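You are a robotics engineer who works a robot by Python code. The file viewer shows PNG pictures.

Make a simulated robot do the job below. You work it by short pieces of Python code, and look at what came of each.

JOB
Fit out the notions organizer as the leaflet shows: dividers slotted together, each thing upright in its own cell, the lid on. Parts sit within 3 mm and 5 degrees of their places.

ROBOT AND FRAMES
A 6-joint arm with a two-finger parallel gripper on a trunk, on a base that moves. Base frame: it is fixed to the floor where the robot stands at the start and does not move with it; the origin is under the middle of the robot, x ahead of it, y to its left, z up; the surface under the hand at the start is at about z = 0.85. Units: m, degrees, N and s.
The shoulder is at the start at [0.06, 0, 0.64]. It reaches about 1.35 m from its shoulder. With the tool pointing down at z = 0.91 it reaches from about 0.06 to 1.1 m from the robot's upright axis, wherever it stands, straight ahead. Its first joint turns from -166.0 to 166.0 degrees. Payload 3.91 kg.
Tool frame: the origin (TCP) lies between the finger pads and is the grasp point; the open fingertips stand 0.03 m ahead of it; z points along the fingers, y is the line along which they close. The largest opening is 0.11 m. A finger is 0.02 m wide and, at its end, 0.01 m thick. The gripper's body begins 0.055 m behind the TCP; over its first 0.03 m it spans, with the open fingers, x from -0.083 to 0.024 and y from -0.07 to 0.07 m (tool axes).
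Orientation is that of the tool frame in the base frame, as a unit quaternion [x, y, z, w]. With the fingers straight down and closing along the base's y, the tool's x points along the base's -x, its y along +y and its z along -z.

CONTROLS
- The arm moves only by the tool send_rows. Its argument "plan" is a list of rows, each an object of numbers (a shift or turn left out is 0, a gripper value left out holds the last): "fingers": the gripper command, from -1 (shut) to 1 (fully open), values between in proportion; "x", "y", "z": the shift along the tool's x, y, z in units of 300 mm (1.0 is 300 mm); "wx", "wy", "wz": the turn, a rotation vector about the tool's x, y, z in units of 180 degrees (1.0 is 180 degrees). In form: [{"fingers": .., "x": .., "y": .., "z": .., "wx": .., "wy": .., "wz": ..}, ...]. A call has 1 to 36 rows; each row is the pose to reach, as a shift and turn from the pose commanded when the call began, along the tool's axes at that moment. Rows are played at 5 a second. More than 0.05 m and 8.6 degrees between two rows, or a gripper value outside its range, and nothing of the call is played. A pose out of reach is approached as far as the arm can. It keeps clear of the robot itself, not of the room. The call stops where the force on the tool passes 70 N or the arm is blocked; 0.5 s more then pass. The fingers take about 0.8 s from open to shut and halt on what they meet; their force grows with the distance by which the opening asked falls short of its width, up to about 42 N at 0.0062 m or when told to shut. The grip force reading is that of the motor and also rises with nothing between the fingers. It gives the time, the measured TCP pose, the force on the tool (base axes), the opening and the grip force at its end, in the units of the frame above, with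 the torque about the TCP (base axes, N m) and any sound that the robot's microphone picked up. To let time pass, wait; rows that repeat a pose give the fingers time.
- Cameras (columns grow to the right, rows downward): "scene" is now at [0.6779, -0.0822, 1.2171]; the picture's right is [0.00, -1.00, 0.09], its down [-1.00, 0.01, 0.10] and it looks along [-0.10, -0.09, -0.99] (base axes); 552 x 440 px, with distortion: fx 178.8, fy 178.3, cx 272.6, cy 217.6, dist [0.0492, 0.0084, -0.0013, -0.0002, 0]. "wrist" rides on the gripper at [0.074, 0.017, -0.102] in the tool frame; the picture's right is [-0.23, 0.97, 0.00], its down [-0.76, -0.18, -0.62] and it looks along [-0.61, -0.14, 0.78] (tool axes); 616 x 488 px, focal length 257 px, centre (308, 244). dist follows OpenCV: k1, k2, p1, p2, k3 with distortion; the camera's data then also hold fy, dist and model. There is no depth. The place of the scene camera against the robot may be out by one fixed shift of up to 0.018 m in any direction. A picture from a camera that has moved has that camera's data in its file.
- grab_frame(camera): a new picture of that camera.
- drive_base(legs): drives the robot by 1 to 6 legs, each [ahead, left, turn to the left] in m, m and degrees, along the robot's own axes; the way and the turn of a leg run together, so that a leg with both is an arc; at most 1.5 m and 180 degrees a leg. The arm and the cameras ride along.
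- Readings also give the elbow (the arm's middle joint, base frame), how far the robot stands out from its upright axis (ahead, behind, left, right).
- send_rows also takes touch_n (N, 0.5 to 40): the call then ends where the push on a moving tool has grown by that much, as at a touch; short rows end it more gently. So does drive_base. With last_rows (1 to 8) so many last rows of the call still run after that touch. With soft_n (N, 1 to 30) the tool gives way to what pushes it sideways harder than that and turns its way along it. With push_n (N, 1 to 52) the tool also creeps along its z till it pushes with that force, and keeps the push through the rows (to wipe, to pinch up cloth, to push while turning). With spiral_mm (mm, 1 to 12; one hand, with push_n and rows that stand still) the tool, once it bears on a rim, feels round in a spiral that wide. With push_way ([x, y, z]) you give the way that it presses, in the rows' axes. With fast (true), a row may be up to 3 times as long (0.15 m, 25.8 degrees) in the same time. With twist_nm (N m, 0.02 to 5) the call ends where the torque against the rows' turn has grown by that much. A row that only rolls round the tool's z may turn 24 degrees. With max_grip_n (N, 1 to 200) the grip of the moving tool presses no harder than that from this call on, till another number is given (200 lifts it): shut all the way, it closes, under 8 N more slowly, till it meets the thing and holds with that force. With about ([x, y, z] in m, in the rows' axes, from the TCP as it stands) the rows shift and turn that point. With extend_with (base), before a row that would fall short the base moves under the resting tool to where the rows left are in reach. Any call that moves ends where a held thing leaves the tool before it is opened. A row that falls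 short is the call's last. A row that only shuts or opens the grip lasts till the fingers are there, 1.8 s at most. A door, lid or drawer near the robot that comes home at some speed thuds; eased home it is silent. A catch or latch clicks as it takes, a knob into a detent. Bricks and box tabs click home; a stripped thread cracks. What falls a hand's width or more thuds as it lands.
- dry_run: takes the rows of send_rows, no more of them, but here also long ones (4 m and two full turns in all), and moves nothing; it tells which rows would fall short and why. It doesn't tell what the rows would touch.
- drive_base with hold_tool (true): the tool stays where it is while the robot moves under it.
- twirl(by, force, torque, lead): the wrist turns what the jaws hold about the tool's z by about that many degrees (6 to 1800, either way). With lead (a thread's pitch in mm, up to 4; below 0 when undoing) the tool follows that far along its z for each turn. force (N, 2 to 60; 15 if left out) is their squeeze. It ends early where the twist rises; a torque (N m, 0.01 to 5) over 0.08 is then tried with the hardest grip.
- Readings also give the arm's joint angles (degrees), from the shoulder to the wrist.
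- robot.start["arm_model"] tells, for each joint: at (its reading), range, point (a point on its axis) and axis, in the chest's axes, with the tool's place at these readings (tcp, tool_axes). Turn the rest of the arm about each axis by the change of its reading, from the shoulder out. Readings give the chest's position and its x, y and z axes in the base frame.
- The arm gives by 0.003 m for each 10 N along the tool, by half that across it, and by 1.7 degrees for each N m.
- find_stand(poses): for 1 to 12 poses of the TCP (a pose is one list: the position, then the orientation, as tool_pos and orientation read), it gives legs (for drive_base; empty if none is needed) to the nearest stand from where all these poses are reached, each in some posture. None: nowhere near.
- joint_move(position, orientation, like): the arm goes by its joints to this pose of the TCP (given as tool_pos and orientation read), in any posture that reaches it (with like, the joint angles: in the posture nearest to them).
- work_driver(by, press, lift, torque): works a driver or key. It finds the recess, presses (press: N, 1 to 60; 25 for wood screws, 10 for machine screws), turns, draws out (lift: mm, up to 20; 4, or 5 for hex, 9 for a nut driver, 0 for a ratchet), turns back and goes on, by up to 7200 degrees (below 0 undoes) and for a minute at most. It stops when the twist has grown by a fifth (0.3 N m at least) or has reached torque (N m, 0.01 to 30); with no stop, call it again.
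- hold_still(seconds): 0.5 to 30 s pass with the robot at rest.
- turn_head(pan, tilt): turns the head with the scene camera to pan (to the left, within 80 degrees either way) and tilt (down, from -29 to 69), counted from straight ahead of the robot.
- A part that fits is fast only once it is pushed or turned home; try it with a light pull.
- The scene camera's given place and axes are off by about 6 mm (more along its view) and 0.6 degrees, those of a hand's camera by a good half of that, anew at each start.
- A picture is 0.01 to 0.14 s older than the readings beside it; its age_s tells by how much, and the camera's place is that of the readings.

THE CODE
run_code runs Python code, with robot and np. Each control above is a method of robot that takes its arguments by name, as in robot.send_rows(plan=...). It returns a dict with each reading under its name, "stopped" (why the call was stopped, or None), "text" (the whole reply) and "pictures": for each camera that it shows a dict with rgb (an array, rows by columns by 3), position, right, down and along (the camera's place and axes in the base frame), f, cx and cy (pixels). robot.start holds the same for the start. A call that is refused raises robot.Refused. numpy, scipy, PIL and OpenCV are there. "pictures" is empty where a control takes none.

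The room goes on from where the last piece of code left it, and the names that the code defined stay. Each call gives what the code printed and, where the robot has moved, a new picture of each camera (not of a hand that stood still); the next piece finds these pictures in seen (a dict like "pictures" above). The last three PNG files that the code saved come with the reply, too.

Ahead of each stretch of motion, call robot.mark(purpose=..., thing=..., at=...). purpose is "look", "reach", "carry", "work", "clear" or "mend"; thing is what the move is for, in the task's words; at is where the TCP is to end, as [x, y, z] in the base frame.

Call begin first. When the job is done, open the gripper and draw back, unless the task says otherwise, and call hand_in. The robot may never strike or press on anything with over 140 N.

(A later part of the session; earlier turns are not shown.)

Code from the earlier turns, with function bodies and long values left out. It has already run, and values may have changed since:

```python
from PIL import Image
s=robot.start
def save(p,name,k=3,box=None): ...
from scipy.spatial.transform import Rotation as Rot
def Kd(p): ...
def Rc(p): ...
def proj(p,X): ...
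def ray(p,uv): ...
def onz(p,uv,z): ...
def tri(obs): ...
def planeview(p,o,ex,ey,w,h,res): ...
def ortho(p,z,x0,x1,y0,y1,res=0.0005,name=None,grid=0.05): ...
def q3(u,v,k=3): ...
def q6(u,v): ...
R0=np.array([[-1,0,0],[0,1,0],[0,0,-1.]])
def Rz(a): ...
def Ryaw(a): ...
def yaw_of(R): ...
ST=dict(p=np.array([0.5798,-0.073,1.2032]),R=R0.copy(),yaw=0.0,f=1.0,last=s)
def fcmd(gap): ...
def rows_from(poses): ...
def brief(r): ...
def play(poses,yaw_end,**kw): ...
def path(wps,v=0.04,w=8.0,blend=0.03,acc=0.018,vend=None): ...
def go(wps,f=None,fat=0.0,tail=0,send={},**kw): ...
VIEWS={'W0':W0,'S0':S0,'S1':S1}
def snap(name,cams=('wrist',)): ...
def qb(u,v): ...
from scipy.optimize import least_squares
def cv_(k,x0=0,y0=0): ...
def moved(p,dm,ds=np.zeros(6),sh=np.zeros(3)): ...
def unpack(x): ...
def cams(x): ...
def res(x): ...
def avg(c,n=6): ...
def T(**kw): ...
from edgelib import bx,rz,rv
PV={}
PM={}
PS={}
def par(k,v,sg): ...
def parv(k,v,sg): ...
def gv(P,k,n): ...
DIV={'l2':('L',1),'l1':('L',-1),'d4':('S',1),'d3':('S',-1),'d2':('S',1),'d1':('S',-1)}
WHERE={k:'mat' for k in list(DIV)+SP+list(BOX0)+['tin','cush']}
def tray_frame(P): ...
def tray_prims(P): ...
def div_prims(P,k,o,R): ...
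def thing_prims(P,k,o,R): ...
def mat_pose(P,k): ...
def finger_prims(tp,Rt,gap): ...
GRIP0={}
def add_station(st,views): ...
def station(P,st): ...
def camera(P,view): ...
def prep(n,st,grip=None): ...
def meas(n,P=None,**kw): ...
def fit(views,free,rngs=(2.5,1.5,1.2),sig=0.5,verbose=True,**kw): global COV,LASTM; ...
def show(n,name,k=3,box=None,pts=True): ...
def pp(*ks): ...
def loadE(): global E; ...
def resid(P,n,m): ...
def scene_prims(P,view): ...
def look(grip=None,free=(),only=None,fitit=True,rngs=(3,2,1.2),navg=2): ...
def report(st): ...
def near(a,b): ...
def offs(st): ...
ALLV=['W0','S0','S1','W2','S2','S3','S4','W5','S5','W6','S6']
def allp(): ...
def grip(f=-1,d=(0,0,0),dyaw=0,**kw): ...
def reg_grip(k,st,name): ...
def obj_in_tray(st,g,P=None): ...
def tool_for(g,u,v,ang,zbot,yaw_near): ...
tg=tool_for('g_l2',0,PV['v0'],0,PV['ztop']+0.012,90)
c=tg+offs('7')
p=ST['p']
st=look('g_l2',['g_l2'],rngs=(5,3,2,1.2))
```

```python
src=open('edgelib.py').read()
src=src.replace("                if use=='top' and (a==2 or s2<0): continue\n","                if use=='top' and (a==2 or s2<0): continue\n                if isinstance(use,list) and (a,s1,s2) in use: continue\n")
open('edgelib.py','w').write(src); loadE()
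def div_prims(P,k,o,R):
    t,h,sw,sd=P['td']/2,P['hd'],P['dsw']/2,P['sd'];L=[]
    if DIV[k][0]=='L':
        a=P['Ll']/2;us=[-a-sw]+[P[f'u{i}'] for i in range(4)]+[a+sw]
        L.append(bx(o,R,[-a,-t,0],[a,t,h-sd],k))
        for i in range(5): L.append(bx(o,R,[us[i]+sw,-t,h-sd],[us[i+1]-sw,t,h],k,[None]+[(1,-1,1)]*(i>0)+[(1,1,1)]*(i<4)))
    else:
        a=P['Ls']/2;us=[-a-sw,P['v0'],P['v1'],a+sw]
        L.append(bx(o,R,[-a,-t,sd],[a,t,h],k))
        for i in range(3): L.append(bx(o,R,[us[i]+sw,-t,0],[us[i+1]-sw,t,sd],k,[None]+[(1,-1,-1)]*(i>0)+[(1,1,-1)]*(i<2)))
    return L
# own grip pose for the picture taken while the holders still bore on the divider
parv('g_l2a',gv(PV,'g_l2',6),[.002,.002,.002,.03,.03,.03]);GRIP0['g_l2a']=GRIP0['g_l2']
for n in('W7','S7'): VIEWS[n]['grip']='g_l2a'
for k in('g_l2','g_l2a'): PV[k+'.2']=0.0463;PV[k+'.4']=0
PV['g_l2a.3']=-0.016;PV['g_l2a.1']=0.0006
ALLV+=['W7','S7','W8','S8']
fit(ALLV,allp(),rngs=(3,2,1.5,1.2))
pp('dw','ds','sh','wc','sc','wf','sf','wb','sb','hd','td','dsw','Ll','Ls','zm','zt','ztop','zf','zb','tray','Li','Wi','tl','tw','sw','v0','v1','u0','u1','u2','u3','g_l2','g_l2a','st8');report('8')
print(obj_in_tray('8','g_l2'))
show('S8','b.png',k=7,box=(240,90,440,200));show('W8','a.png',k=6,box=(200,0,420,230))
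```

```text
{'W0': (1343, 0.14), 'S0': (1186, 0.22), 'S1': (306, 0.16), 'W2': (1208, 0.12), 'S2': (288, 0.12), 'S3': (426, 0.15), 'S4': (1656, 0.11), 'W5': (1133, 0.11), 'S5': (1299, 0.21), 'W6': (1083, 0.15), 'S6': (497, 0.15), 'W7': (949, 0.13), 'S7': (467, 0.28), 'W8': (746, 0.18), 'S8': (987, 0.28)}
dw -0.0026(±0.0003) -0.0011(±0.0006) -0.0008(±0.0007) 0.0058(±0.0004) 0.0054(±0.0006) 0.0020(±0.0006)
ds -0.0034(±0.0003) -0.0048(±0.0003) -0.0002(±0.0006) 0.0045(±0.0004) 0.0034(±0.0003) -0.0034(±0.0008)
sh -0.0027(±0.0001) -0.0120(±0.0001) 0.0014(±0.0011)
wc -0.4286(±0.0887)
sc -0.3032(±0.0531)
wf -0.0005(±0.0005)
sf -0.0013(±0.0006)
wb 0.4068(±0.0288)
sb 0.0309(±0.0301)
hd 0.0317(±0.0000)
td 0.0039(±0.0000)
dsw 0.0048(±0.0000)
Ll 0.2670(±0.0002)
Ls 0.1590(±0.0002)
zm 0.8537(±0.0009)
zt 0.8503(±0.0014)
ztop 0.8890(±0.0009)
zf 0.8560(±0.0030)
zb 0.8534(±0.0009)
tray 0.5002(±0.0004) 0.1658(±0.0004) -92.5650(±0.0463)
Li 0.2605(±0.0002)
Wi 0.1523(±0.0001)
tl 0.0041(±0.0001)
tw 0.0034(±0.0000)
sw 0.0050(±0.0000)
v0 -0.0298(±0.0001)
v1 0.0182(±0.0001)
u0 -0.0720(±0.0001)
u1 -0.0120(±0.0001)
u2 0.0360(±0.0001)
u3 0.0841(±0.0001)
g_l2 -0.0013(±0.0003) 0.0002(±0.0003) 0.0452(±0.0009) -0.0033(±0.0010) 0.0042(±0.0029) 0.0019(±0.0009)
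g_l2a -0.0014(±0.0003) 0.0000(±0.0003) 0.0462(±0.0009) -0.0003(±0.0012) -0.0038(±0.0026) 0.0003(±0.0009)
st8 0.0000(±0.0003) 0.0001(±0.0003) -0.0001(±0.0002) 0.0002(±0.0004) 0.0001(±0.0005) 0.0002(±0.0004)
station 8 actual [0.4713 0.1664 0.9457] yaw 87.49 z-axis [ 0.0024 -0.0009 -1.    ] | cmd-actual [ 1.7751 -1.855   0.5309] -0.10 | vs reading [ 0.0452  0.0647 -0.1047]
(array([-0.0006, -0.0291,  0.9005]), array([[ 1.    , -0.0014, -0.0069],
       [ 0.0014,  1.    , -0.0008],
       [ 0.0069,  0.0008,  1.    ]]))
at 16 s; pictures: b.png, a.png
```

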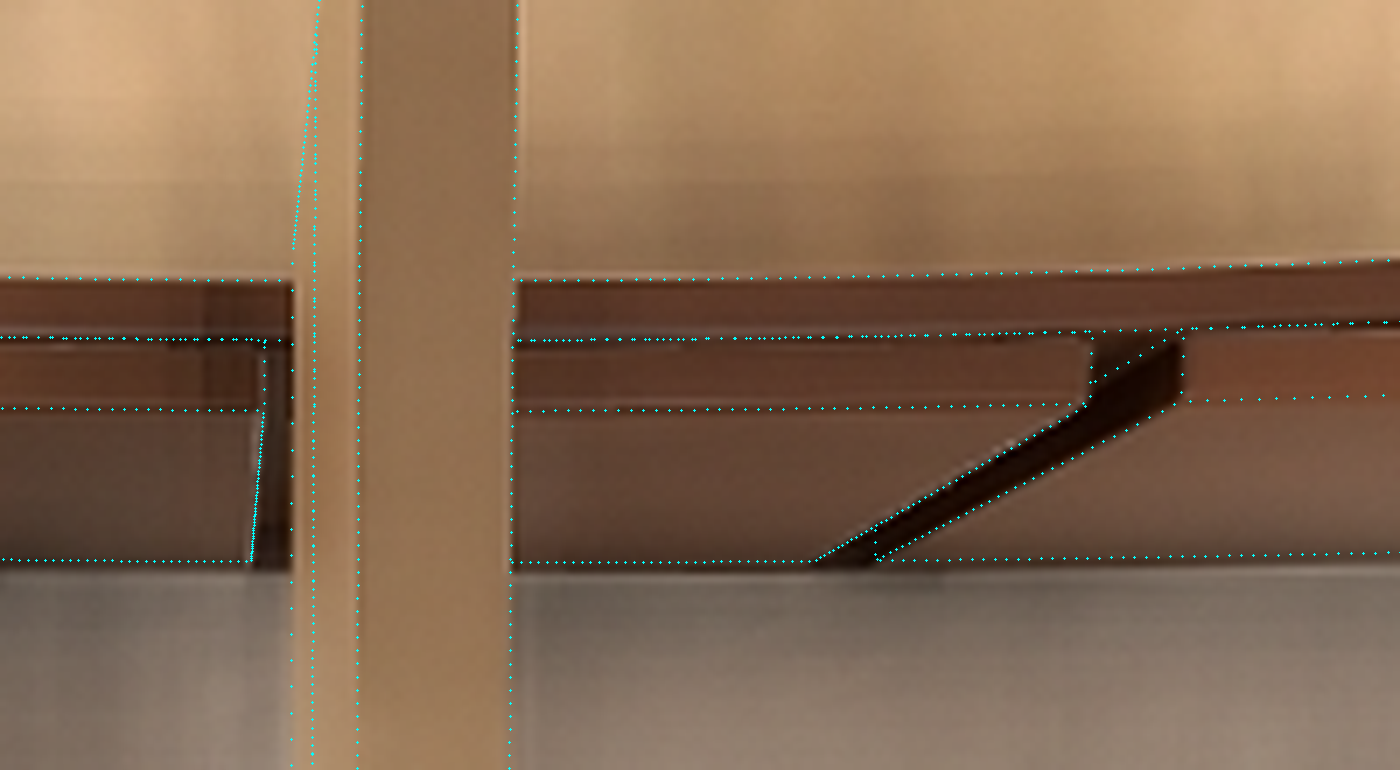

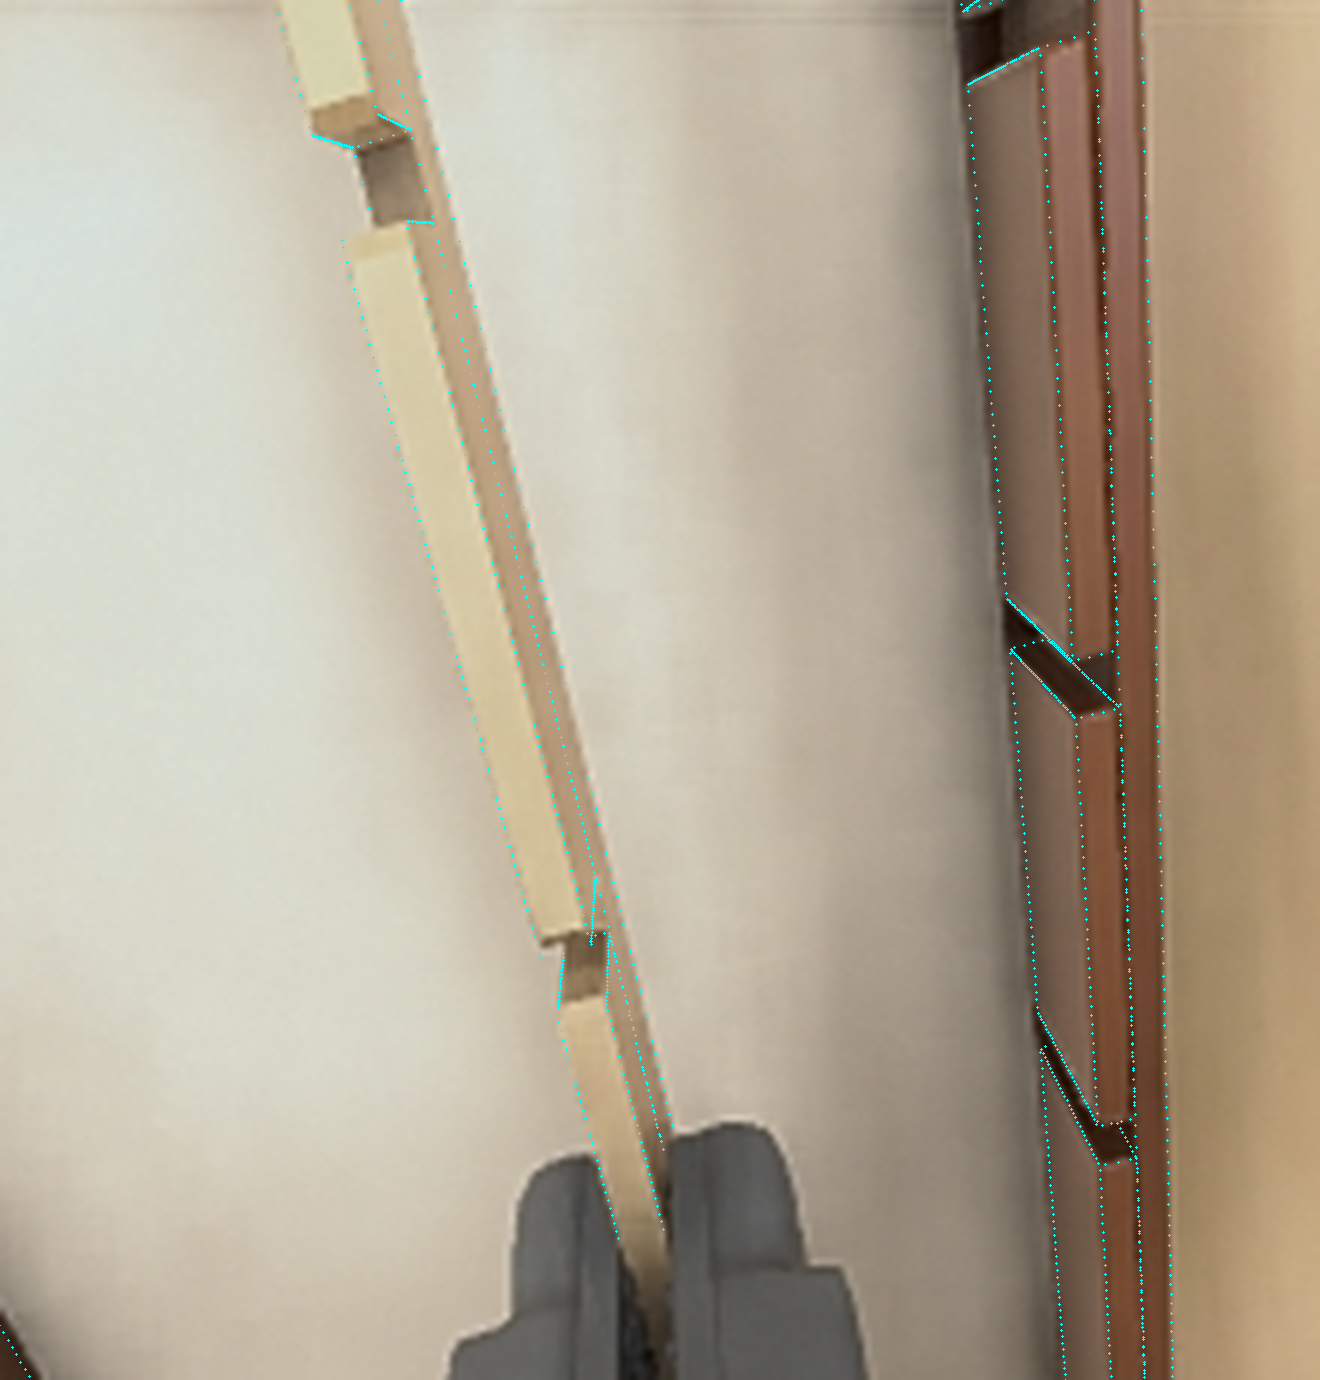

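```python
def tray_prims(P):
    o,R=tray_frame(P);a,b,tl,tw,zt,zf,sw=P['Li']/2,P['Wi']/2,P['tl'],P['tw'],P['ztop'],P['zf'],P['sw']/2;L=[]
    A,B=a+tl+tw,b+tl+tw;zb=zf-0.0002
    L.append(bx(o,R,[-A-P['bm'],-B-P['bm'],zf-P['tb']],[A+P['bm'],B+P['bm'],zb],'tray'))
    L.append(bx(o,R,[-a,-b,zf-.002],[a,b,zf],'floor',False))
    us=[-a-sw]+[P[f'u{i}'] for i in range(4)]+[a+sw];vs=[-b-sw,P['v0'],P['v1'],b+sw]
    for g in(-1,1):
        L.append(bx(o,R,[-A,g*(b+tl),zb],[A,g*B,zt],'tray'));L.append(bx(o,R,[g*(a+tl),-B,zb],[g*A,B,zt],'tray'))
        for i in range(5): L.append(bx(o,R,[us[i]+sw,g*b,zf],[us[i+1]-sw,g*(b+tl),zt],'tray'))
        for i in range(3): L.append(bx(o,R,[g*a,vs[i]+sw,zf],[g*(a+tl),vs[i+1]-sw,zt],'tray'))
    return L
par('tb',.004,.001);PV['zf']=0.8535;PM['zf']=0.854;PV['zt']=PM['zt']=0.849;PS['zt']=0.0003
for n in('W7','S7'): VIEWS[n]['grip']='g_l2'
for i in range(6): PV[f'g_l2.{i}']=PV[f'g_l2a.{i}']
fit(ALLV,allp(),rngs=(2.5,2,1.5,1.2,1.0))
pp('dw','ds','sh','wc','sc','wf','sf','wb','sb','hd','td','dsw','Ll','Ls','zm','tb','ztop','zf','tray','Li','Wi','tl','tw','sw','v0','v1','u0','u1','u2','u3','g_l2','st8');report('8')
print(obj_in_tray('8','g_l2'))
show('S7','b.png',k=4,box=(200,0,420,440));show('S8','c.png',k=4,box=(200,0,420,440));show('W8','a.png',k=6,box=(200,0,420,230))
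Image.fromarray(np.hstack([np.array(Image.open(f)) for f in('b.png','c.png')])).save('b.png')
```

```text
{'W0': (1364, 0.14), 'S0': (1212, 0.22), 'S1': (317, 0.16), 'W2': (1240, 0.12), 'S2': (340, 0.13), 'S3': (422, 0.14), 'S4': (1657, 0.11), 'W5': (1125, 0.12), 'S5': (1323, 0.21), 'W6': (1077, 0.15), 'S6': (493, 0.15), 'W7': (1004, 0.14), 'S7': (488, 0.3), 'W8': (880, 0.22), 'S8': (1168, 0.26)}
dw -0.0026(±0.0003) -0.0015(±0.0007) -0.0000(±0.0009) 0.0063(±0.0004) 0.0055(±0.0006) 0.0024(±0.0006)
ds -0.0033(±0.0003) -0.0047(±0.0003) -0.0002(±0.0006) 0.0045(±0.0004) 0.0030(±0.0003) -0.0035(±0.0008)
sh -0.0028(±0.0001) -0.0119(±0.0001) 0.0006(±0.0012)
wc -0.4971(±0.0892)
sc -0.2890(±0.0521)
wf -0.0007(±0.0005)
sf -0.0016(±0.0006)
wb 0.3897(±0.0285)
sb 0.0272(±0.0292)
hd 0.0317(±0.0000)
td 0.0039(±0.0000)
dsw 0.0048(±0.0000)
Ll 0.2671(±0.0002)
Ls 0.1590(±0.0002)
zm 0.8528(±0.0011)
tb 0.0040(±0.0010)
ztop 0.8882(±0.0011)
zf 0.8525(±0.0011)
tray 0.5002(±0.0004) 0.1659(±0.0004) -92.5657(±0.0463)
Li 0.2603(±0.0002)
Wi 0.1522(±0.0001)
tl 0.0042(±0.0001)
tw 0.0034(±0.0001)
sw 0.0050(±0.0000)
v0 -0.0298(±0.0001)
v1 0.0180(±0.0001)
u0 -0.0720(±0.0001)
u1 -0.0120(±0.0001)
u2 0.0360(±0.0001)
u3 0.0841(±0.0001)
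g_l2 -0.0015(±0.0003) 0.0001(±0.0003) 0.0467(±0.0011) -0.0017(±0.0008) -0.0003(±0.0021) 0.0010(±0.0008)
st8 0.0001(±0.0003) 0.0001(±0.0003) -0.0001(±0.0002) -0.0000(±0.0004) 0.0007(±0.0004) 0.0005(±0.0004)
station 8 actual [0.4713 0.1665 0.9457] yaw 87.50 z-axis [ 0.0017 -0.0012 -1.    ] | cmd-actual [ 1.7505 -1.9006  0.5271] -0.11 | vs reading [ 0.0698  0.1103 -0.1009]
(array([-0.0008, -0.0289,  0.899 ]), array([[ 1.    , -0.0025, -0.0027],
       [ 0.0025,  1.    , -0.0018],
       [ 0.0027,  0.0018,  1.    ]]))
at 16 s; pictures: c.png, a.png, b.png
```

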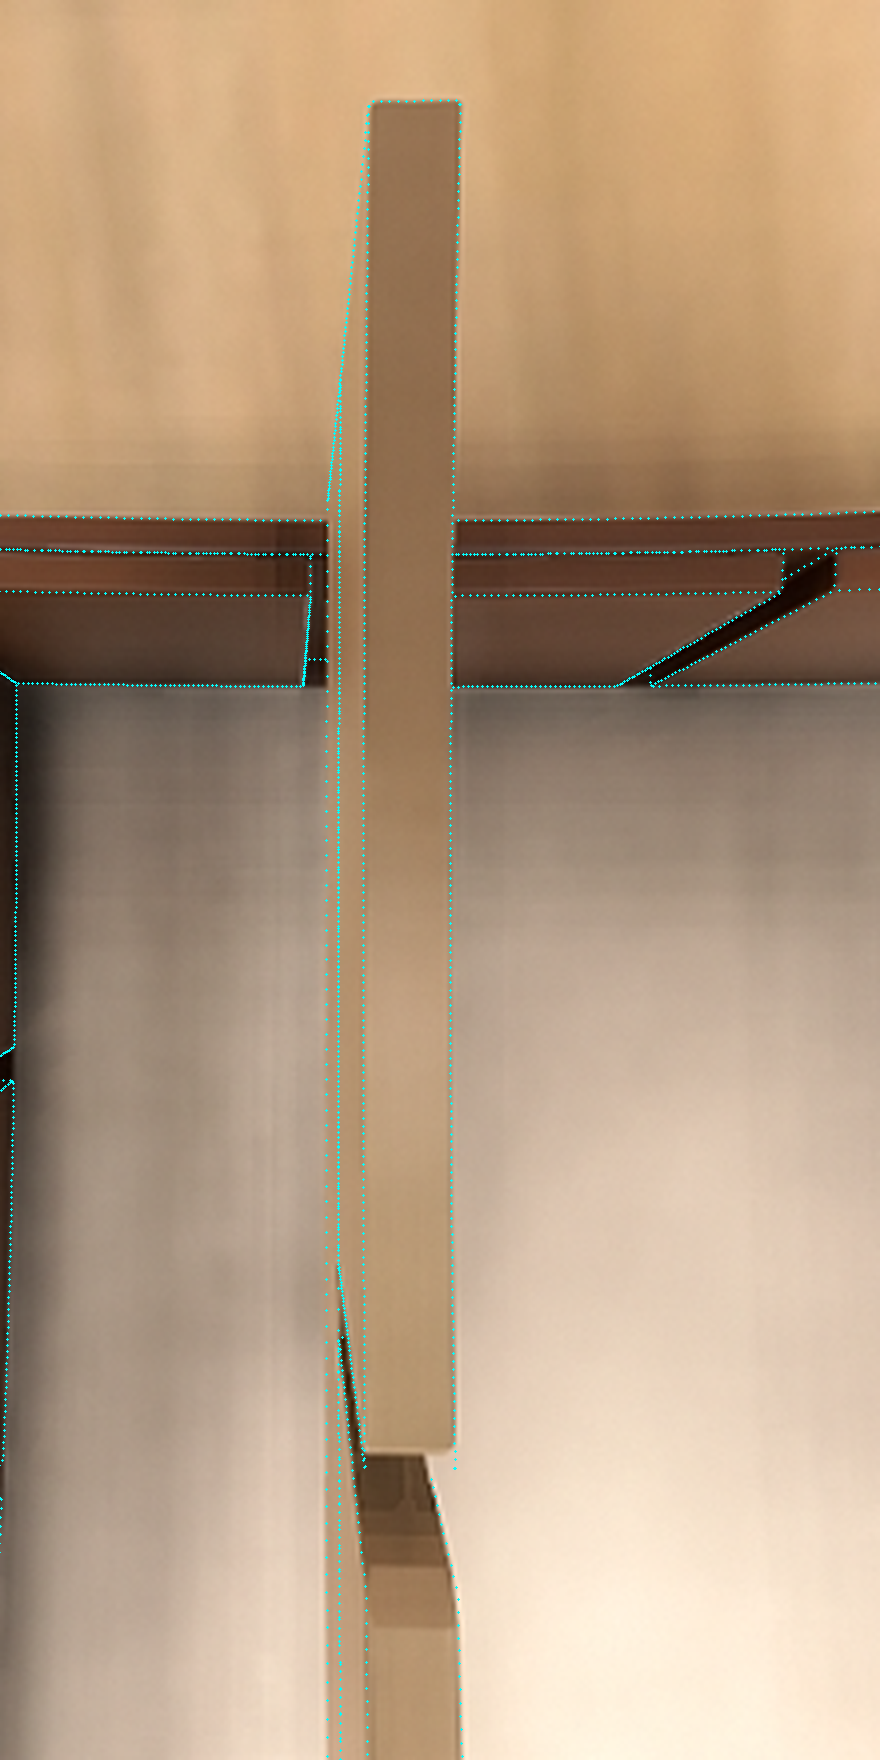

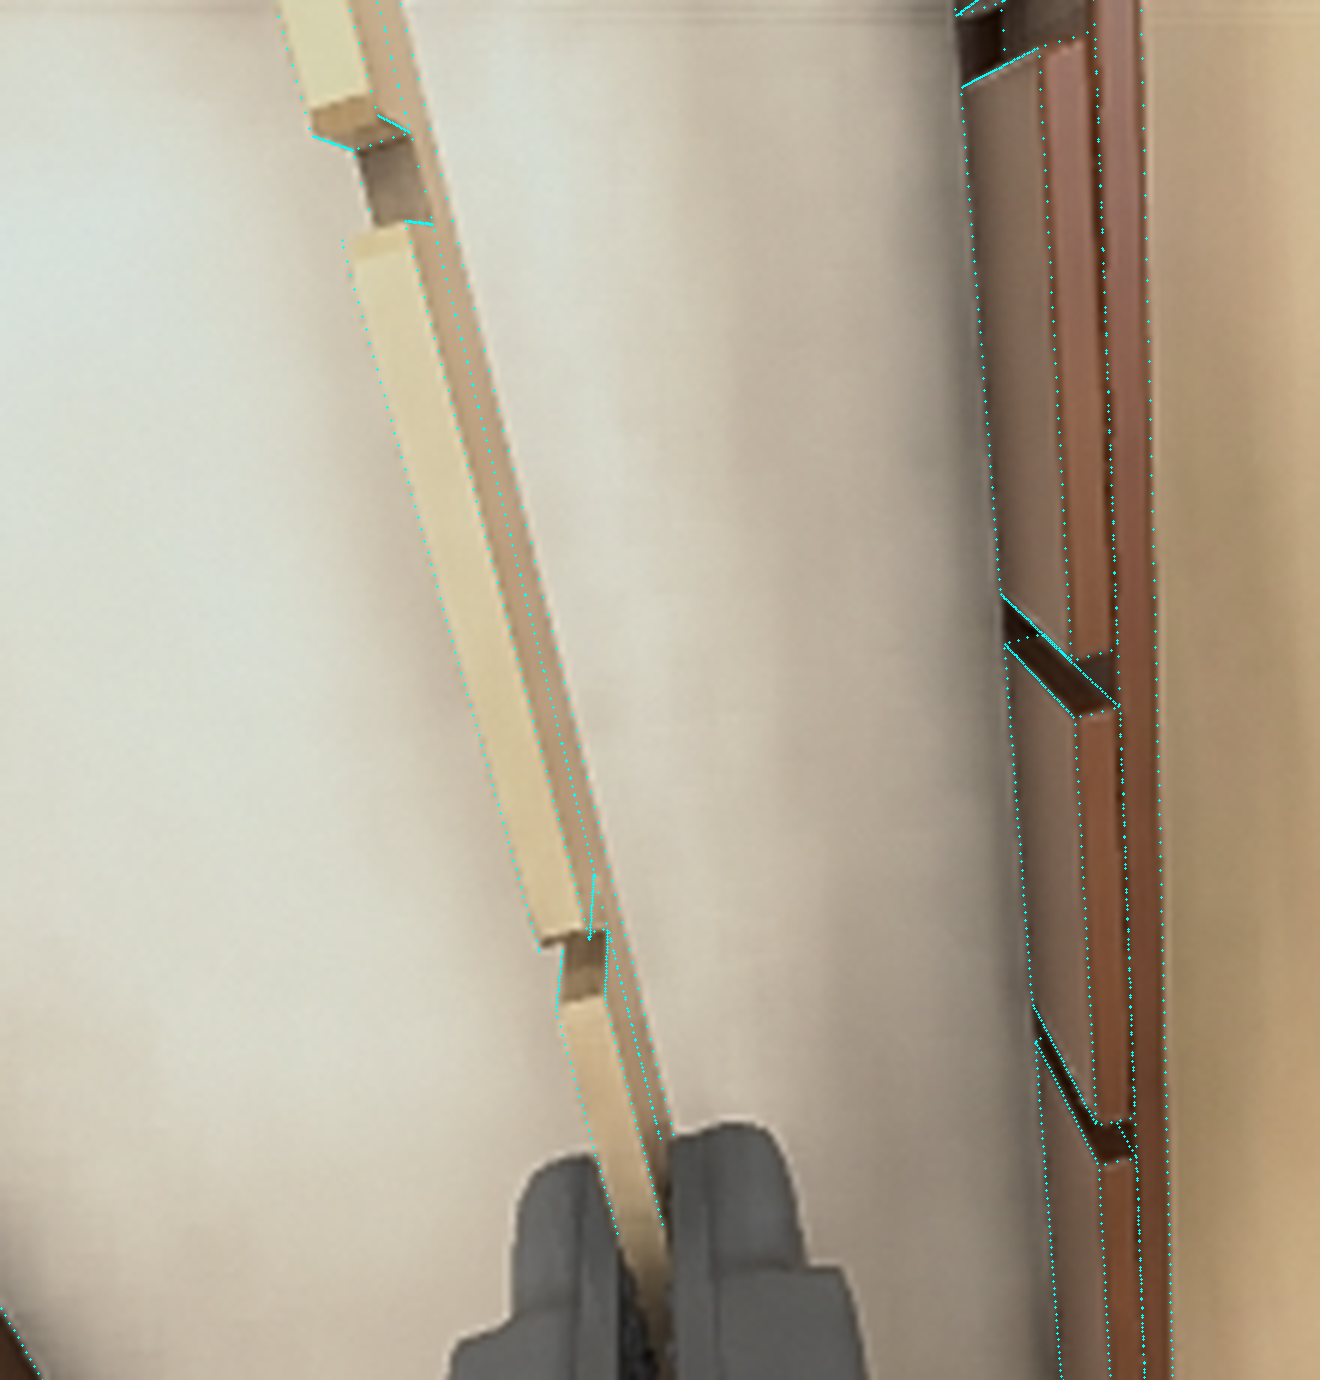

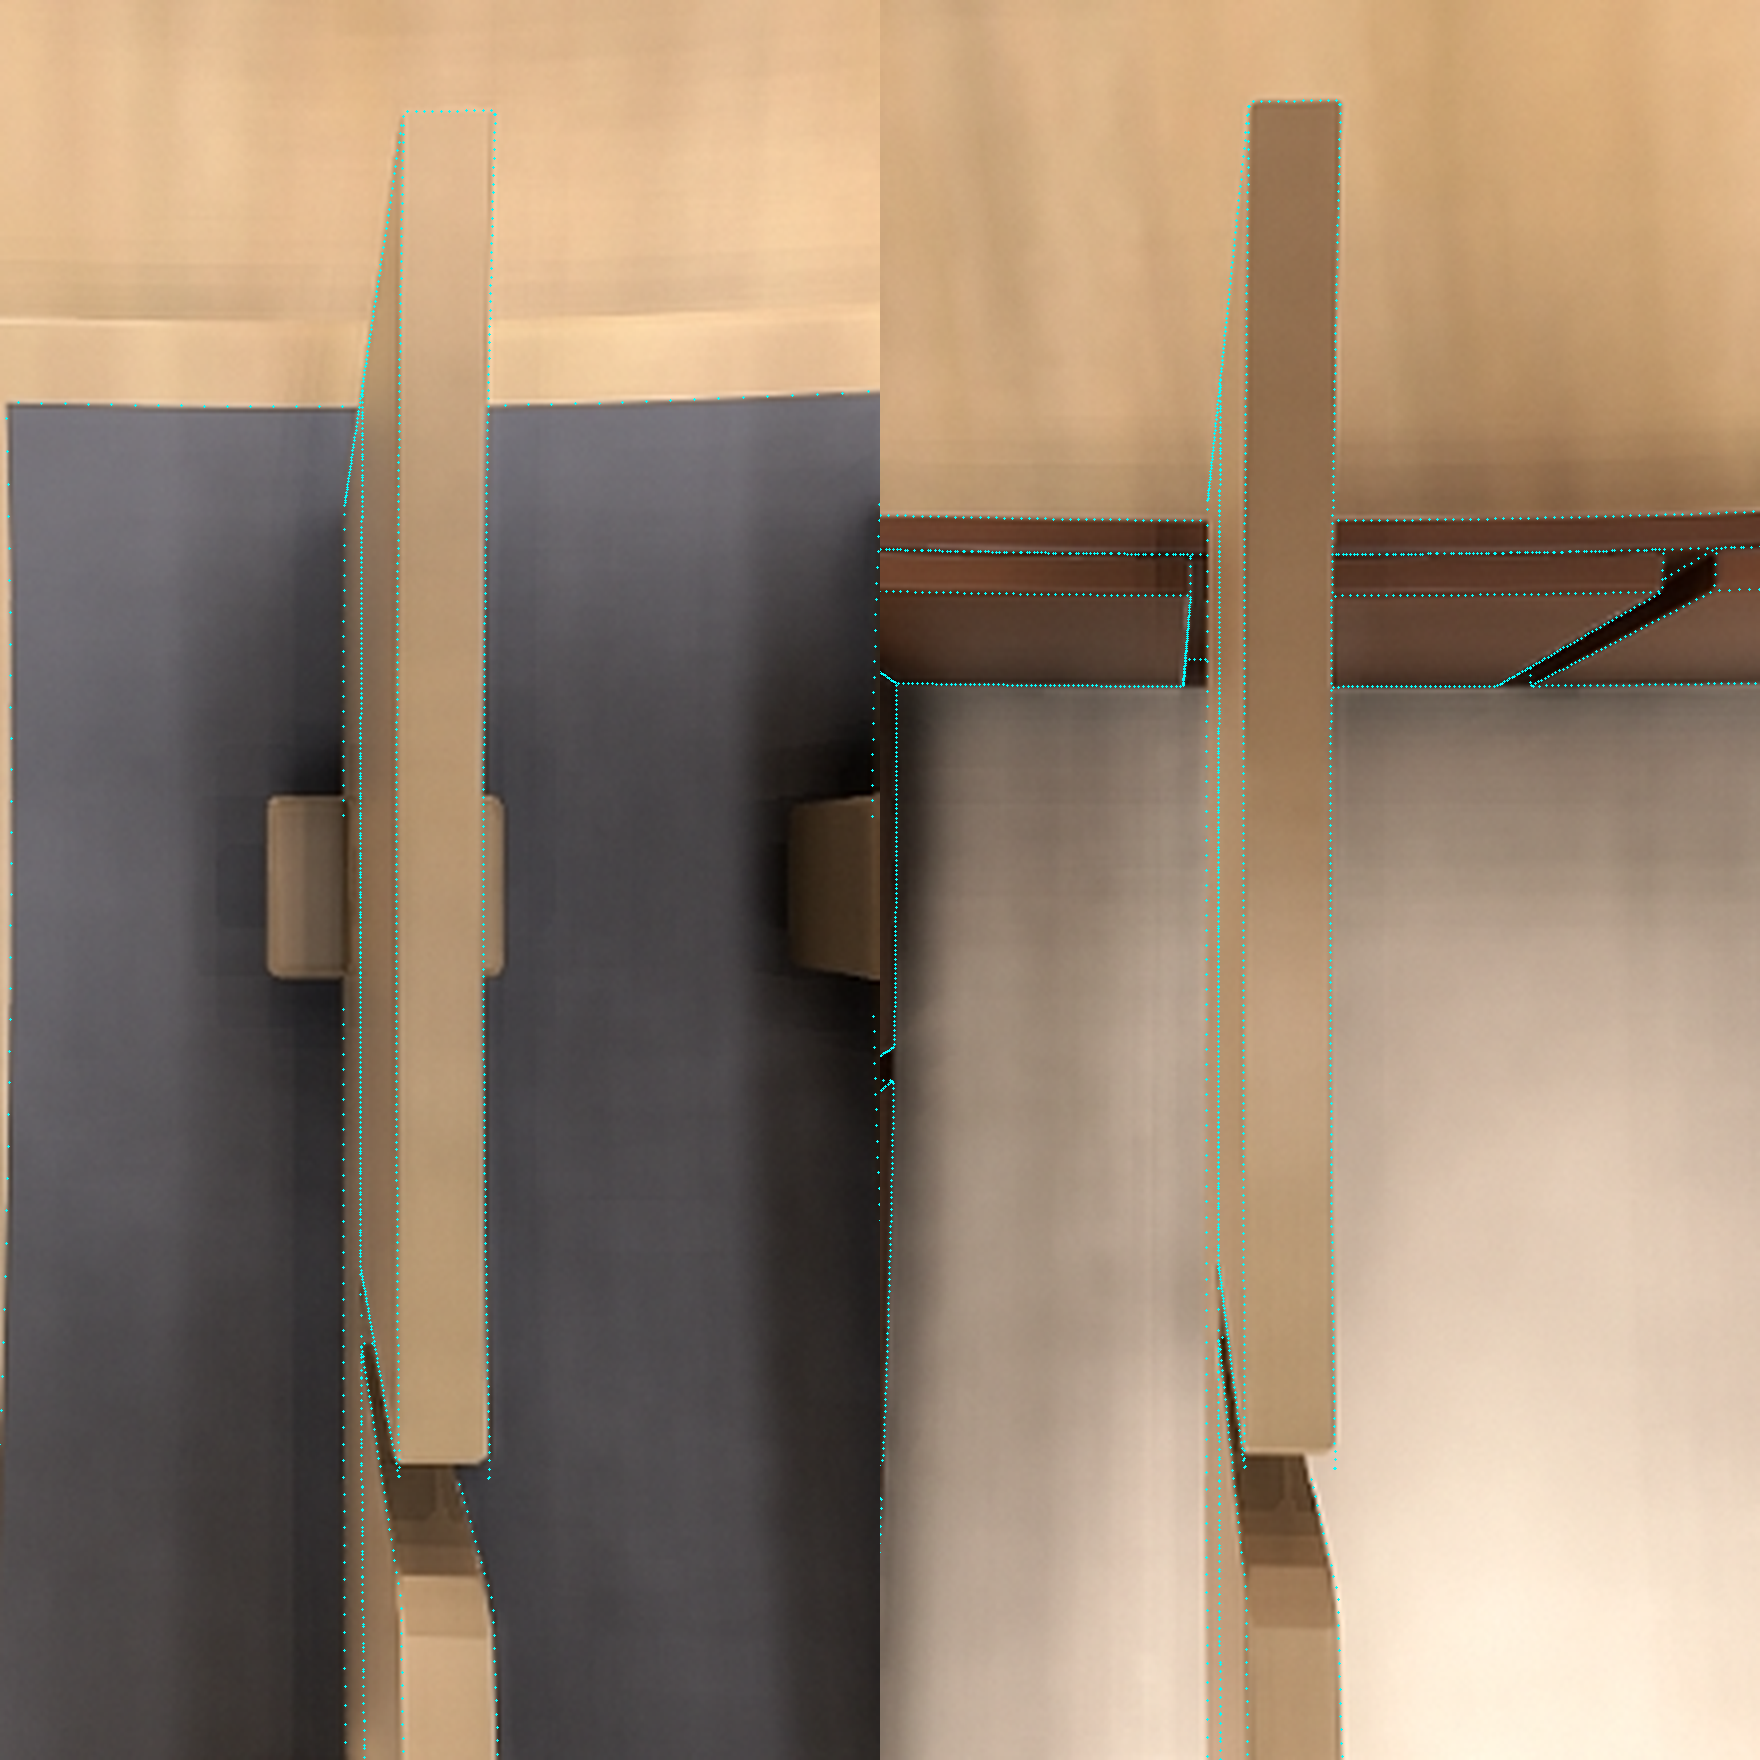

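```python
def err_in_tray(st,g,u,v,ang):
    o,R=obj_in_tray(st,g);a=near(np.degrees(np.arctan2(R[1,0],R[0,0])),ang)-ang
    print('in tray: du %.2f dv %.2f mm  dyaw %.2f  bottom %.1f mm over floor (rim %.1f) tilt'%((o[0]-u)*1e3,(o[1]-v)*1e3,a,(o[2]-PV['zf'])*1e3,(PV['ztop']-PV['zf'])*1e3),np.degrees(R[:2,2]).round(2))
    return o,a
def correction(st,g,u,v,ang,zbot):
    o,a=err_in_tray(st,g,u,v,ang);to,tR=tray_frame(PV)
    d=tR@(np.array([u,v,zbot])-o);return np.r_[ST['p']+d,ST['yaw']-a]
c=correction('8','g_l2',0,-0.0299,0,PV['ztop']+0.003)
r=go([c],v=0.005,acc=0.004,vend=0.002)
st=look('g_l2');err_in_tray(st,'g_l2',0,-0.0299,0);
```

```text
in tray: du -0.76 dv 1.00 mm  dyaw 0.15  bottom 46.5 mm over floor (rim 35.7) tilt [-0.16 -0.1 ]
t 16.9 pos [0.4692, 0.1664, 0.9388] yaw 87.57 zaxis [ 0.0014 -0.0014 -1.    ] F [1.2, 0.5, -0.7] T [0.01, -0.02, 0.04] gap 0.0029 grip 41.8 stopped None
   ["joints allow a turn about the tool's z of: [230.0, -100.0]"]
{'W9': (873, 0.23), 'S9': (1165, 0.27)}
station 9 actual [0.4698 0.1664 0.9386] yaw 87.50 z-axis [ 0.0011 -0.0013 -1.    ] | cmd-actual [ 2.2686 -2.5453 -0.151 ] -0.26 | vs reading [-0.0591  0.284  -0.5015]
in tray: du -0.62 dv -0.58 mm  dyaw 0.14  bottom 39.4 mm over floor (rim 35.7) tilt [-0.16 -0.07]
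at 17 s; pictures: scene, wrist
```

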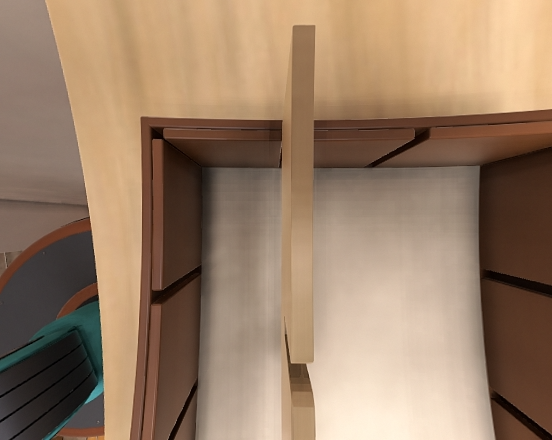

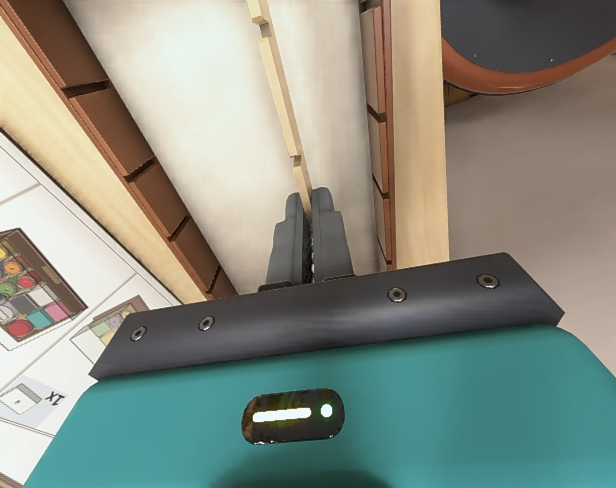

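```python
print(ST['last']['joint angles'])
c=correction('9','g_l2',0,-0.0299,0,PV['ztop']+0.002)
print((c-np.r_[ST['p'],ST['yaw']])*[1e3,1e3,1e3,1])
r=go([c],v=0.005,acc=0.004,vend=0.003)
st=look('g_l2');err_in_tray(st,'g_l2',0,-0.0299,0);print(ST['last']['joint angles'])
```

```text
[-22.1, -14.5, 0.0, 117.7, -0.1, 76.7, -65.3]
in tray: du -0.62 dv -0.58 mm  dyaw 0.14  bottom 39.4 mm over floor (rim 35.7) tilt [-0.16 -0.07]
[ 0.5484 -0.642  -1.678  -0.1429]
t 17.4 pos [0.4691, 0.1649, 0.9383] yaw 87.08 zaxis [ 0.0014 -0.0014 -1.    ] F [0.4, -0.1, -1.0] T [-0.01, 0.02, -0.03] gap 0.0029 grip 42.0 stopped None
   ["joints allow a turn about the tool's z of: [230.0, -100.0]"]
{'W10': (869, 0.26), 'S10': (1164, 0.3)}
station 10 actual [0.4697 0.1662 0.9374] yaw 87.17 z-axis [ 0.0007 -0.0015 -1.    ] | cmd-actual [ 2.9627 -2.9275 -0.6661] -0.07 | vs reading [-0.3181  0.613  -0.2844]
in tray: du -0.34 dv -0.72 mm  dyaw -0.18  bottom 38.2 mm over floor (rim 35.7) tilt [-0.18 -0.04]
[-22.1, -14.4, 0.0, 117.8, -0.1, 76.6, -64.9]
at 17 s; pictures: scene, wrist
```

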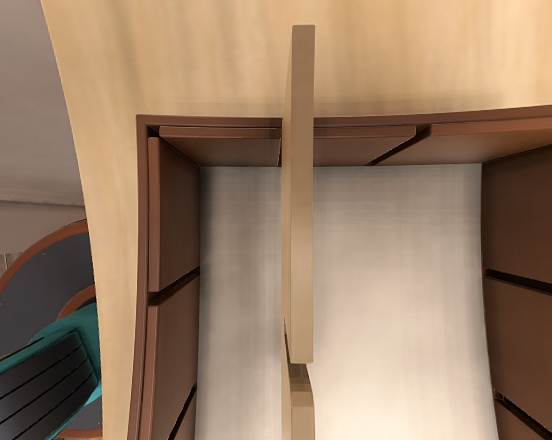

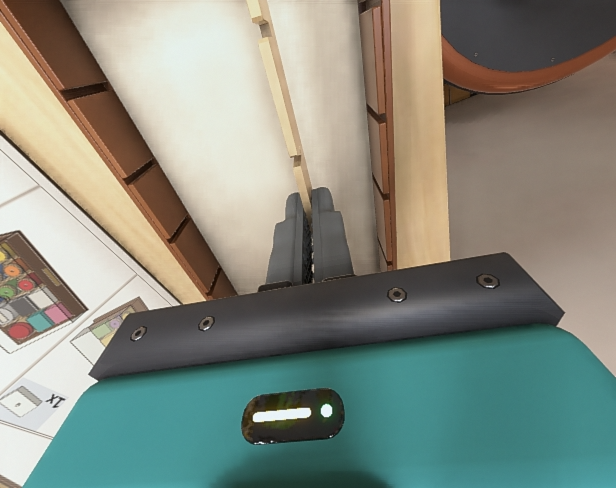

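```python
am=s['arm_model'];JA=[0,1,3,4,5,6]
CH=np.array([0.0612,-0.0015,0.6392])
def fk(q):
    R=np.eye(3);t=np.zeros(3)
    for j,a in zip(JA,q):
        ax=np.array(am['axis'][j]);ax/=np.linalg.norm(ax);pt=np.array(am['point'][j]);Q=rv(ax*np.radians(a-am['at'][j]))
        t=t+R@(pt-Q@pt);R=R@Q
    Ta=np.array(am['tool_axes']).T;Cr=np.array(s['chest axes']).T
    return CH+Cr@(R@np.array(am['tcp'])+t),Cr@R@Ta
def ik(p,R,q0=None):
    if q0 is None:
        j1=-np.degrees(np.arctan2(p[1],p[0]-.06));q0=[j1,-10,100,0,90,-yaw_of(R)-j1]
    def f(q):
        a,B=fk(q);return np.r_[a-p,0.2*Rot.from_matrix(B@R.T).as_rotvec()]
    return least_squares(f,q0,xtol=1e-14,ftol=1e-14,gtol=1e-14).x
CMD={'0':(0.5798,-0.073,1.2032,0),'2':(0.51,-0.10,1.15,47),'5':(0.464,-0.177,1.03,94.6)}
CMD['10']=tuple(np.r_[ST['p'],ST['yaw']]);CMD['9']=tuple(np.array(CMD['10'])-np.array([0.5484e-3,-0.642e-3,-1.678e-3,-0.1429]))
CMD['8']=(0.4713+0.00175,0.1665-0.0019,0.9457+0.00053,87.39);CMD['6']=(0.46247,-0.18127,0.89794,94.76)
for k in ['0','2','5','6','8','9','10']:
    qc=ik(np.array(CMD[k][:3]),Ryaw(CMD[k][3]));qa=ik(*station(PV,k));print(k,'cmd',qc.round(3),'act',qa.round(3),'act-cmd',(qa-qc).round(3))
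print(ST['last']['text'])
```

```text
0 cmd [  7.838  -4.061  80.452   0.003 103.611  -7.84 ] act [  7.721  -4.117  80.579  -0.058 103.581  -7.756] act-cmd [-0.118 -0.056  0.127 -0.061 -0.029  0.084]
2 cmd [ 12.358 -11.578  93.244   0.002  98.336 -59.36 ] act [ 12.103 -11.793  93.355  -0.     98.399 -59.046] act-cmd [-0.255 -0.215  0.111 -0.003  0.064  0.314]
5 cmd [  23.489  -14.94   108.686    0.002   86.256 -118.092] act [  23.576  -15.149  108.85     0.072   86.341 -118.264] act-cmd [ 0.087 -0.209  0.164  0.07   0.085 -0.171]
6 cmd [  24.076  -13.528  121.426    0.001   72.104 -118.84 ] act [  24.132  -13.794  121.441    0.047   72.495 -118.84 ] act-cmd [ 0.056 -0.266  0.015  0.045  0.391 -0.   ]
8 cmd [-21.868 -13.997 116.685   0.002  77.313 -65.526] act [-22.223 -14.1   116.826  -0.102  77.21  -65.259] act-cmd [-0.355 -0.103  0.141 -0.103 -0.104  0.267]
9 cmd [-21.829 -14.002 117.511   0.001  76.493 -65.417] act [-22.286 -14.13  117.599  -0.091  76.502 -65.195] act-cmd [-0.456 -0.128  0.089 -0.092  0.009  0.222]
10 cmd [-21.726 -13.949 117.644   0.001  76.306 -65.377] act [-22.263 -14.126 117.719  -0.095  76.406 -64.891] act-cmd [-0.537 -0.177  0.075 -0.096  0.1    0.486]
time_s: 17.4
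tool_pos: [0.4691, 0.1649, 0.9383]
orientation: [-0.689, 0.725, -0.001, 0.0]
contact_force: [0.4, -0.1, -1.0]
ft_torque: [-0.01, 0.02, -0.03]
finger_gap: 0.0029
grasp_force: 42.0
joint angles: [-22.1, -14.4, 0.0, 117.8, -0.1, 76.6, -64.9]
elbow: [-0.0344, -0.04, 1.2256]
joints allow a turn about the tool's z of: [230.0, -100.0]
robot x, y, heading: [-0.0023, 0.0032, 0.1]
stands out: [0.53, 0.305, 0.305, 0.305]
chest position: [0.061, -0.0012, 0.6392]
chest axes: [[1.0, 0.0, -0.0017], [0.0, 1.0, -0.0003], [0.0017, 0.0003, 1.0]]
head pan, tilt: [-0.1, 0.0]
at 17 s; pictures: none, as the robot has not moved
```

```python
def jerr(st):
    qc=ik(ST['p'],ST['R']);qa=ik(*station(PV,st));print('   joints cmd',qc.round(2),'act-cmd',(qa-qc).round(3))
c=correction('10','g_l2',0,-0.0299,0,PV['ztop']+0.002)
print((c-np.r_[ST['p'],ST['yaw']])*[1e3,1e3,1e3,1])
r=go([c],v=0.005,acc=0.004,vend=0.003,tail=1)
st=look('g_l2');err_in_tray(st,'g_l2',0,-0.0299,0);jerr(st)
```

```text
in tray: du -0.34 dv -0.72 mm  dyaw -0.18  bottom 38.2 mm over floor (rim 35.7) tilt [-0.18 -0.04]
[ 0.7049 -0.3713 -0.5148  0.1823]
t 17.9 pos [0.471, 0.1661, 0.9358] yaw 87.08 zaxis [ 0.0014 -0.0014 -1.    ] F [0.7, -0.5, 1.4] T [0.0, 0.01, 0.0] gap 0.0029 grip 41.7 stopped None
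   ["joints allow a turn about the tool's z of: [230.0, -100.0]"]
{'W11': (882, 0.24), 'S11': (1185, 0.34)}
station 11 actual [0.4706 0.1664 0.9362] yaw 86.99 z-axis [ 0.0005 -0.0019 -1.    ] | cmd-actual [ 2.7665 -3.5731  0.0402] 0.30 | vs reading [-0.4911  0.1208 -0.2501]
in tray: du -0.64 dv 0.16 mm  dyaw -0.37  bottom 37.0 mm over floor (rim 35.7) tilt [-0.2  -0.03]
   joints cmd [-21.65 -13.89 117.65   0.    76.24 -65.64] act-cmd [-0.611 -0.117  0.101 -0.112  0.032  0.934]
at 18 s; pictures: scene, wrist
```

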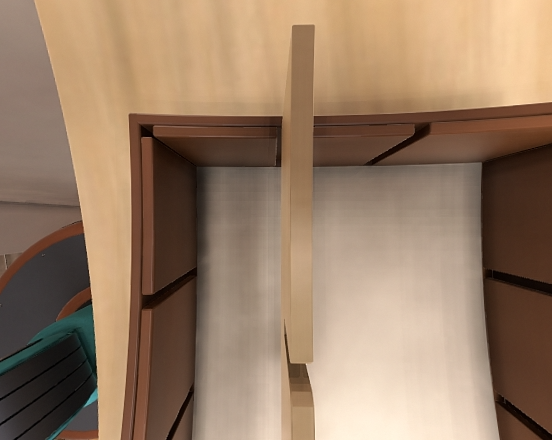

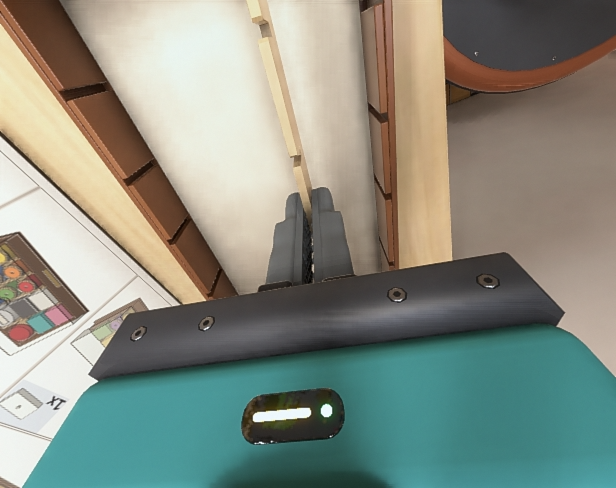

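```python
r=robot.hold_still(seconds=1.0);ST['last']=r;brief(r);print(r['joint angles'])
st=look('g_l2');err_in_tray(st,'g_l2',0,-0.0299,0);jerr(st)
```

```text
t 18.9 pos [0.4709, 0.166, 0.9358] yaw 87.08 zaxis [ 0.0014 -0.0014 -1.    ] F [-0.1, -0.1, -0.7] T [-0.02, 0.01, 0.03] gap 0.0029 grip 41.9 stopped None
   ['mean force: [0.07, -0.14, 0.03]']
[-22.1, -14.3, 0.0, 117.8, -0.1, 76.4, -64.9]
{'W12': (884, 0.24), 'S12': (1182, 0.32)}
station 12 actual [0.4706 0.1664 0.9362] yaw 87.00 z-axis [ 0.0007 -0.0016 -1.    ] | cmd-actual [ 2.7329 -3.5707  0.0224] 0.29 | vs reading [-0.4041  0.18   -0.2991]
in tray: du -0.65 dv 0.21 mm  dyaw -0.36  bottom 37.0 mm over floor (rim 35.7) tilt [-0.19 -0.04]
   joints cmd [-21.65 -13.89 117.65   0.    76.24 -65.64] act-cmd [-0.606 -0.121  0.101 -0.106  0.018  0.917]
at 19 s; pictures: scene, wrist
```

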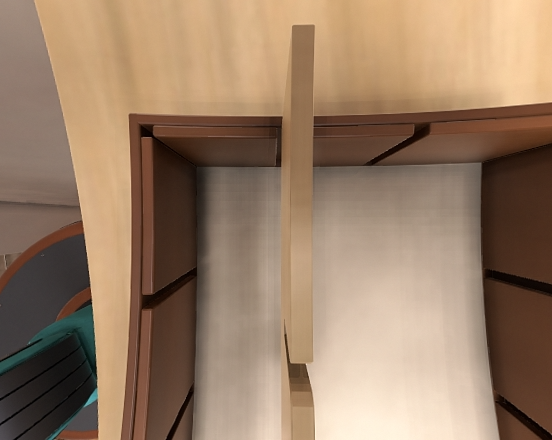

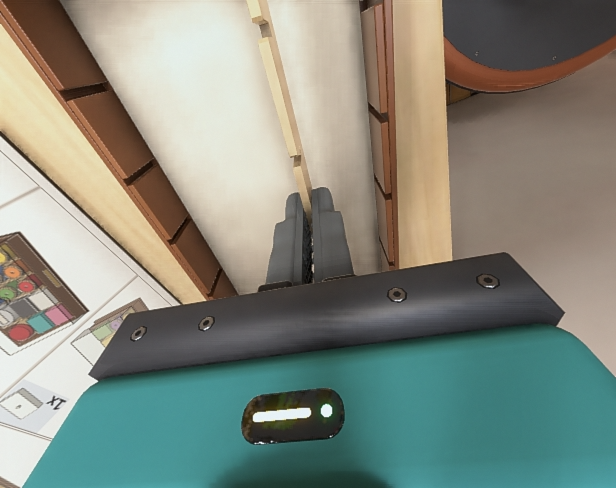

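```python
c=correction('12','g_l2',0,-0.0299,0,PV['ztop']+0.0015)
print((c-np.r_[ST['p'],ST['yaw']])*[1e3,1e3,1e3,1])
r=go([c],v=0.005,acc=0.004,vend=0.003,tail=1)
st=look('g_l2');err_in_tray(st,'g_l2',0,-0.0299,0);jerr(st);print(r['joint angles'])
```

```text
in tray: du -0.65 dv 0.21 mm  dyaw -0.36  bottom 37.0 mm over floor (rim 35.7) tilt [-0.19 -0.04]
[-0.2365 -0.6362  0.1887  0.3589]
t 19.4 pos [0.471, 0.1644, 0.9376] yaw 87.57 zaxis [-0.0014 -0.0014 -1.    ] F [-0.3, -0.4, -0.4] T [0.01, -0.02, -0.03] gap 0.0029 grip 41.8 stopped None
   ["joints allow a turn about the tool's z of: [230.0, -100.0]"]
{'W13': (876, 0.27), 'S13': (1180, 0.31)}
station 13 actual [0.4705 0.1648 0.9371] yaw 87.49 z-axis [-0.0005 -0.0012 -1.    ] | cmd-actual [ 2.5443 -2.5623 -0.6543] 0.15 | vs reading [-0.1217  0.551  -0.4895]
in tray: du 0.98 dv 0.16 mm  dyaw 0.13  bottom 37.9 mm over floor (rim 35.7) tilt [-0.16  0.03]
   joints cmd [-21.58 -13.94 117.67   0.    76.27 -66.06] act-cmd [-0.452 -0.133  0.04  -0.051  0.146  0.619]
[-21.9, -14.4, 0.0, 117.8, -0.1, 76.6, -65.6]
at 19 s; pictures: scene, wrist
```

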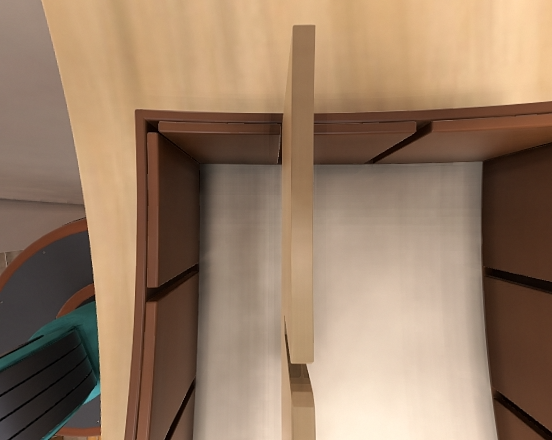

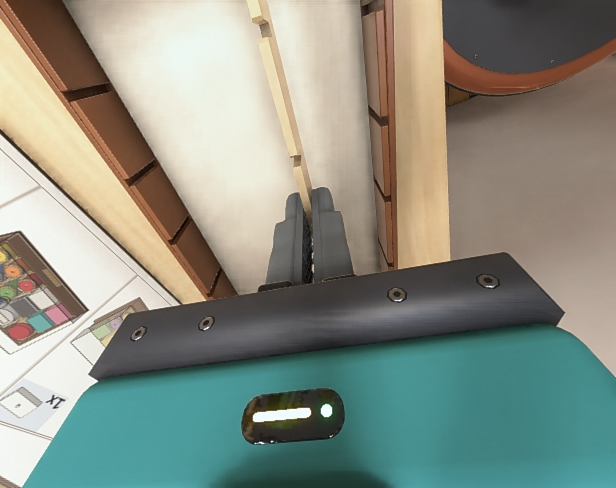

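```python
def slow_down(d_uv,dyaw,steps,**kw):
    to,tR=tray_frame(PV);d=tR@np.array([d_uv[0],d_uv[1],0]);z=np.cumsum(steps)
    poses=[(ST['p']+d-np.array([0,0,a]),Ryaw(ST['yaw']+dyaw),None) for a in z]
    return play(poses,ST['yaw']+dyaw,**kw)
print(ST['p'],ST['yaw'])
r=slow_down((-0.0009,-0.0002),-0.2,[0.0004]+[0.0009]*8,touch_n=2.5)
print(r['text'])
st=look('g_l2');err_in_tray(st,'g_l2',0,-0.0299,0);
```

```text
[0.4731 0.1622 0.9364] 87.64092632604624
t 21.7 pos [0.4701, 0.1654, 0.9282] yaw 87.41 zaxis [-0.0001 -0.0028 -1.    ] F [0.3, -0.5, 0.1] T [0.0, -0.03, 0.0] gap 0.0029 grip 41.3 stopped None
   ["joints allow a turn about the tool's z of: [230.0, -100.0]"]
time_s: 21.7
tool_pos: [0.4701, 0.1654, 0.9282]
orientation: [-0.691, 0.723, -0.001, -0.001]
contact_force: [0.3, -0.5, 0.1]
ft_torque: [0.0, -0.03, 0.0]
finger_gap: 0.0029
grasp_force: 41.3
joint angles: [-22.0, -14.3, 0.0, 118.6, -0.1, 75.7, -65.4]
elbow: [-0.0357, -0.0375, 1.2267]
joints allow a turn about the tool's z of: [230.0, -100.0]
robot x, y, heading: [-0.0023, 0.0032, 0.1]
stands out: [0.531, 0.305, 0.305, 0.305]
chest position: [0.061, -0.0012, 0.6392]
chest axes: [[1.0, 0.0, -0.0018], [0.0, 1.0, -0.0003], [0.0018, 0.0003, 1.0]]
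head pan, tilt: [-0.1, 0.0]
{'W14': (872, 0.27), 'S14': (1113, 0.37)}
station 14 actual [0.4701 0.1656 0.9293] yaw 87.45 z-axis [-0.     -0.0019 -1.    ] | cmd-actual [ 2.8636 -2.5003 -0.4379] -0.01 | vs reading [-0.3248  0.4695  0.5123]
in tray: du 0.19 dv -0.33 mm  dyaw 0.10  bottom 30.1 mm over floor (rim 35.7) tilt [-0.2 -0. ]
at 22 s; pictures: scene, wrist
```

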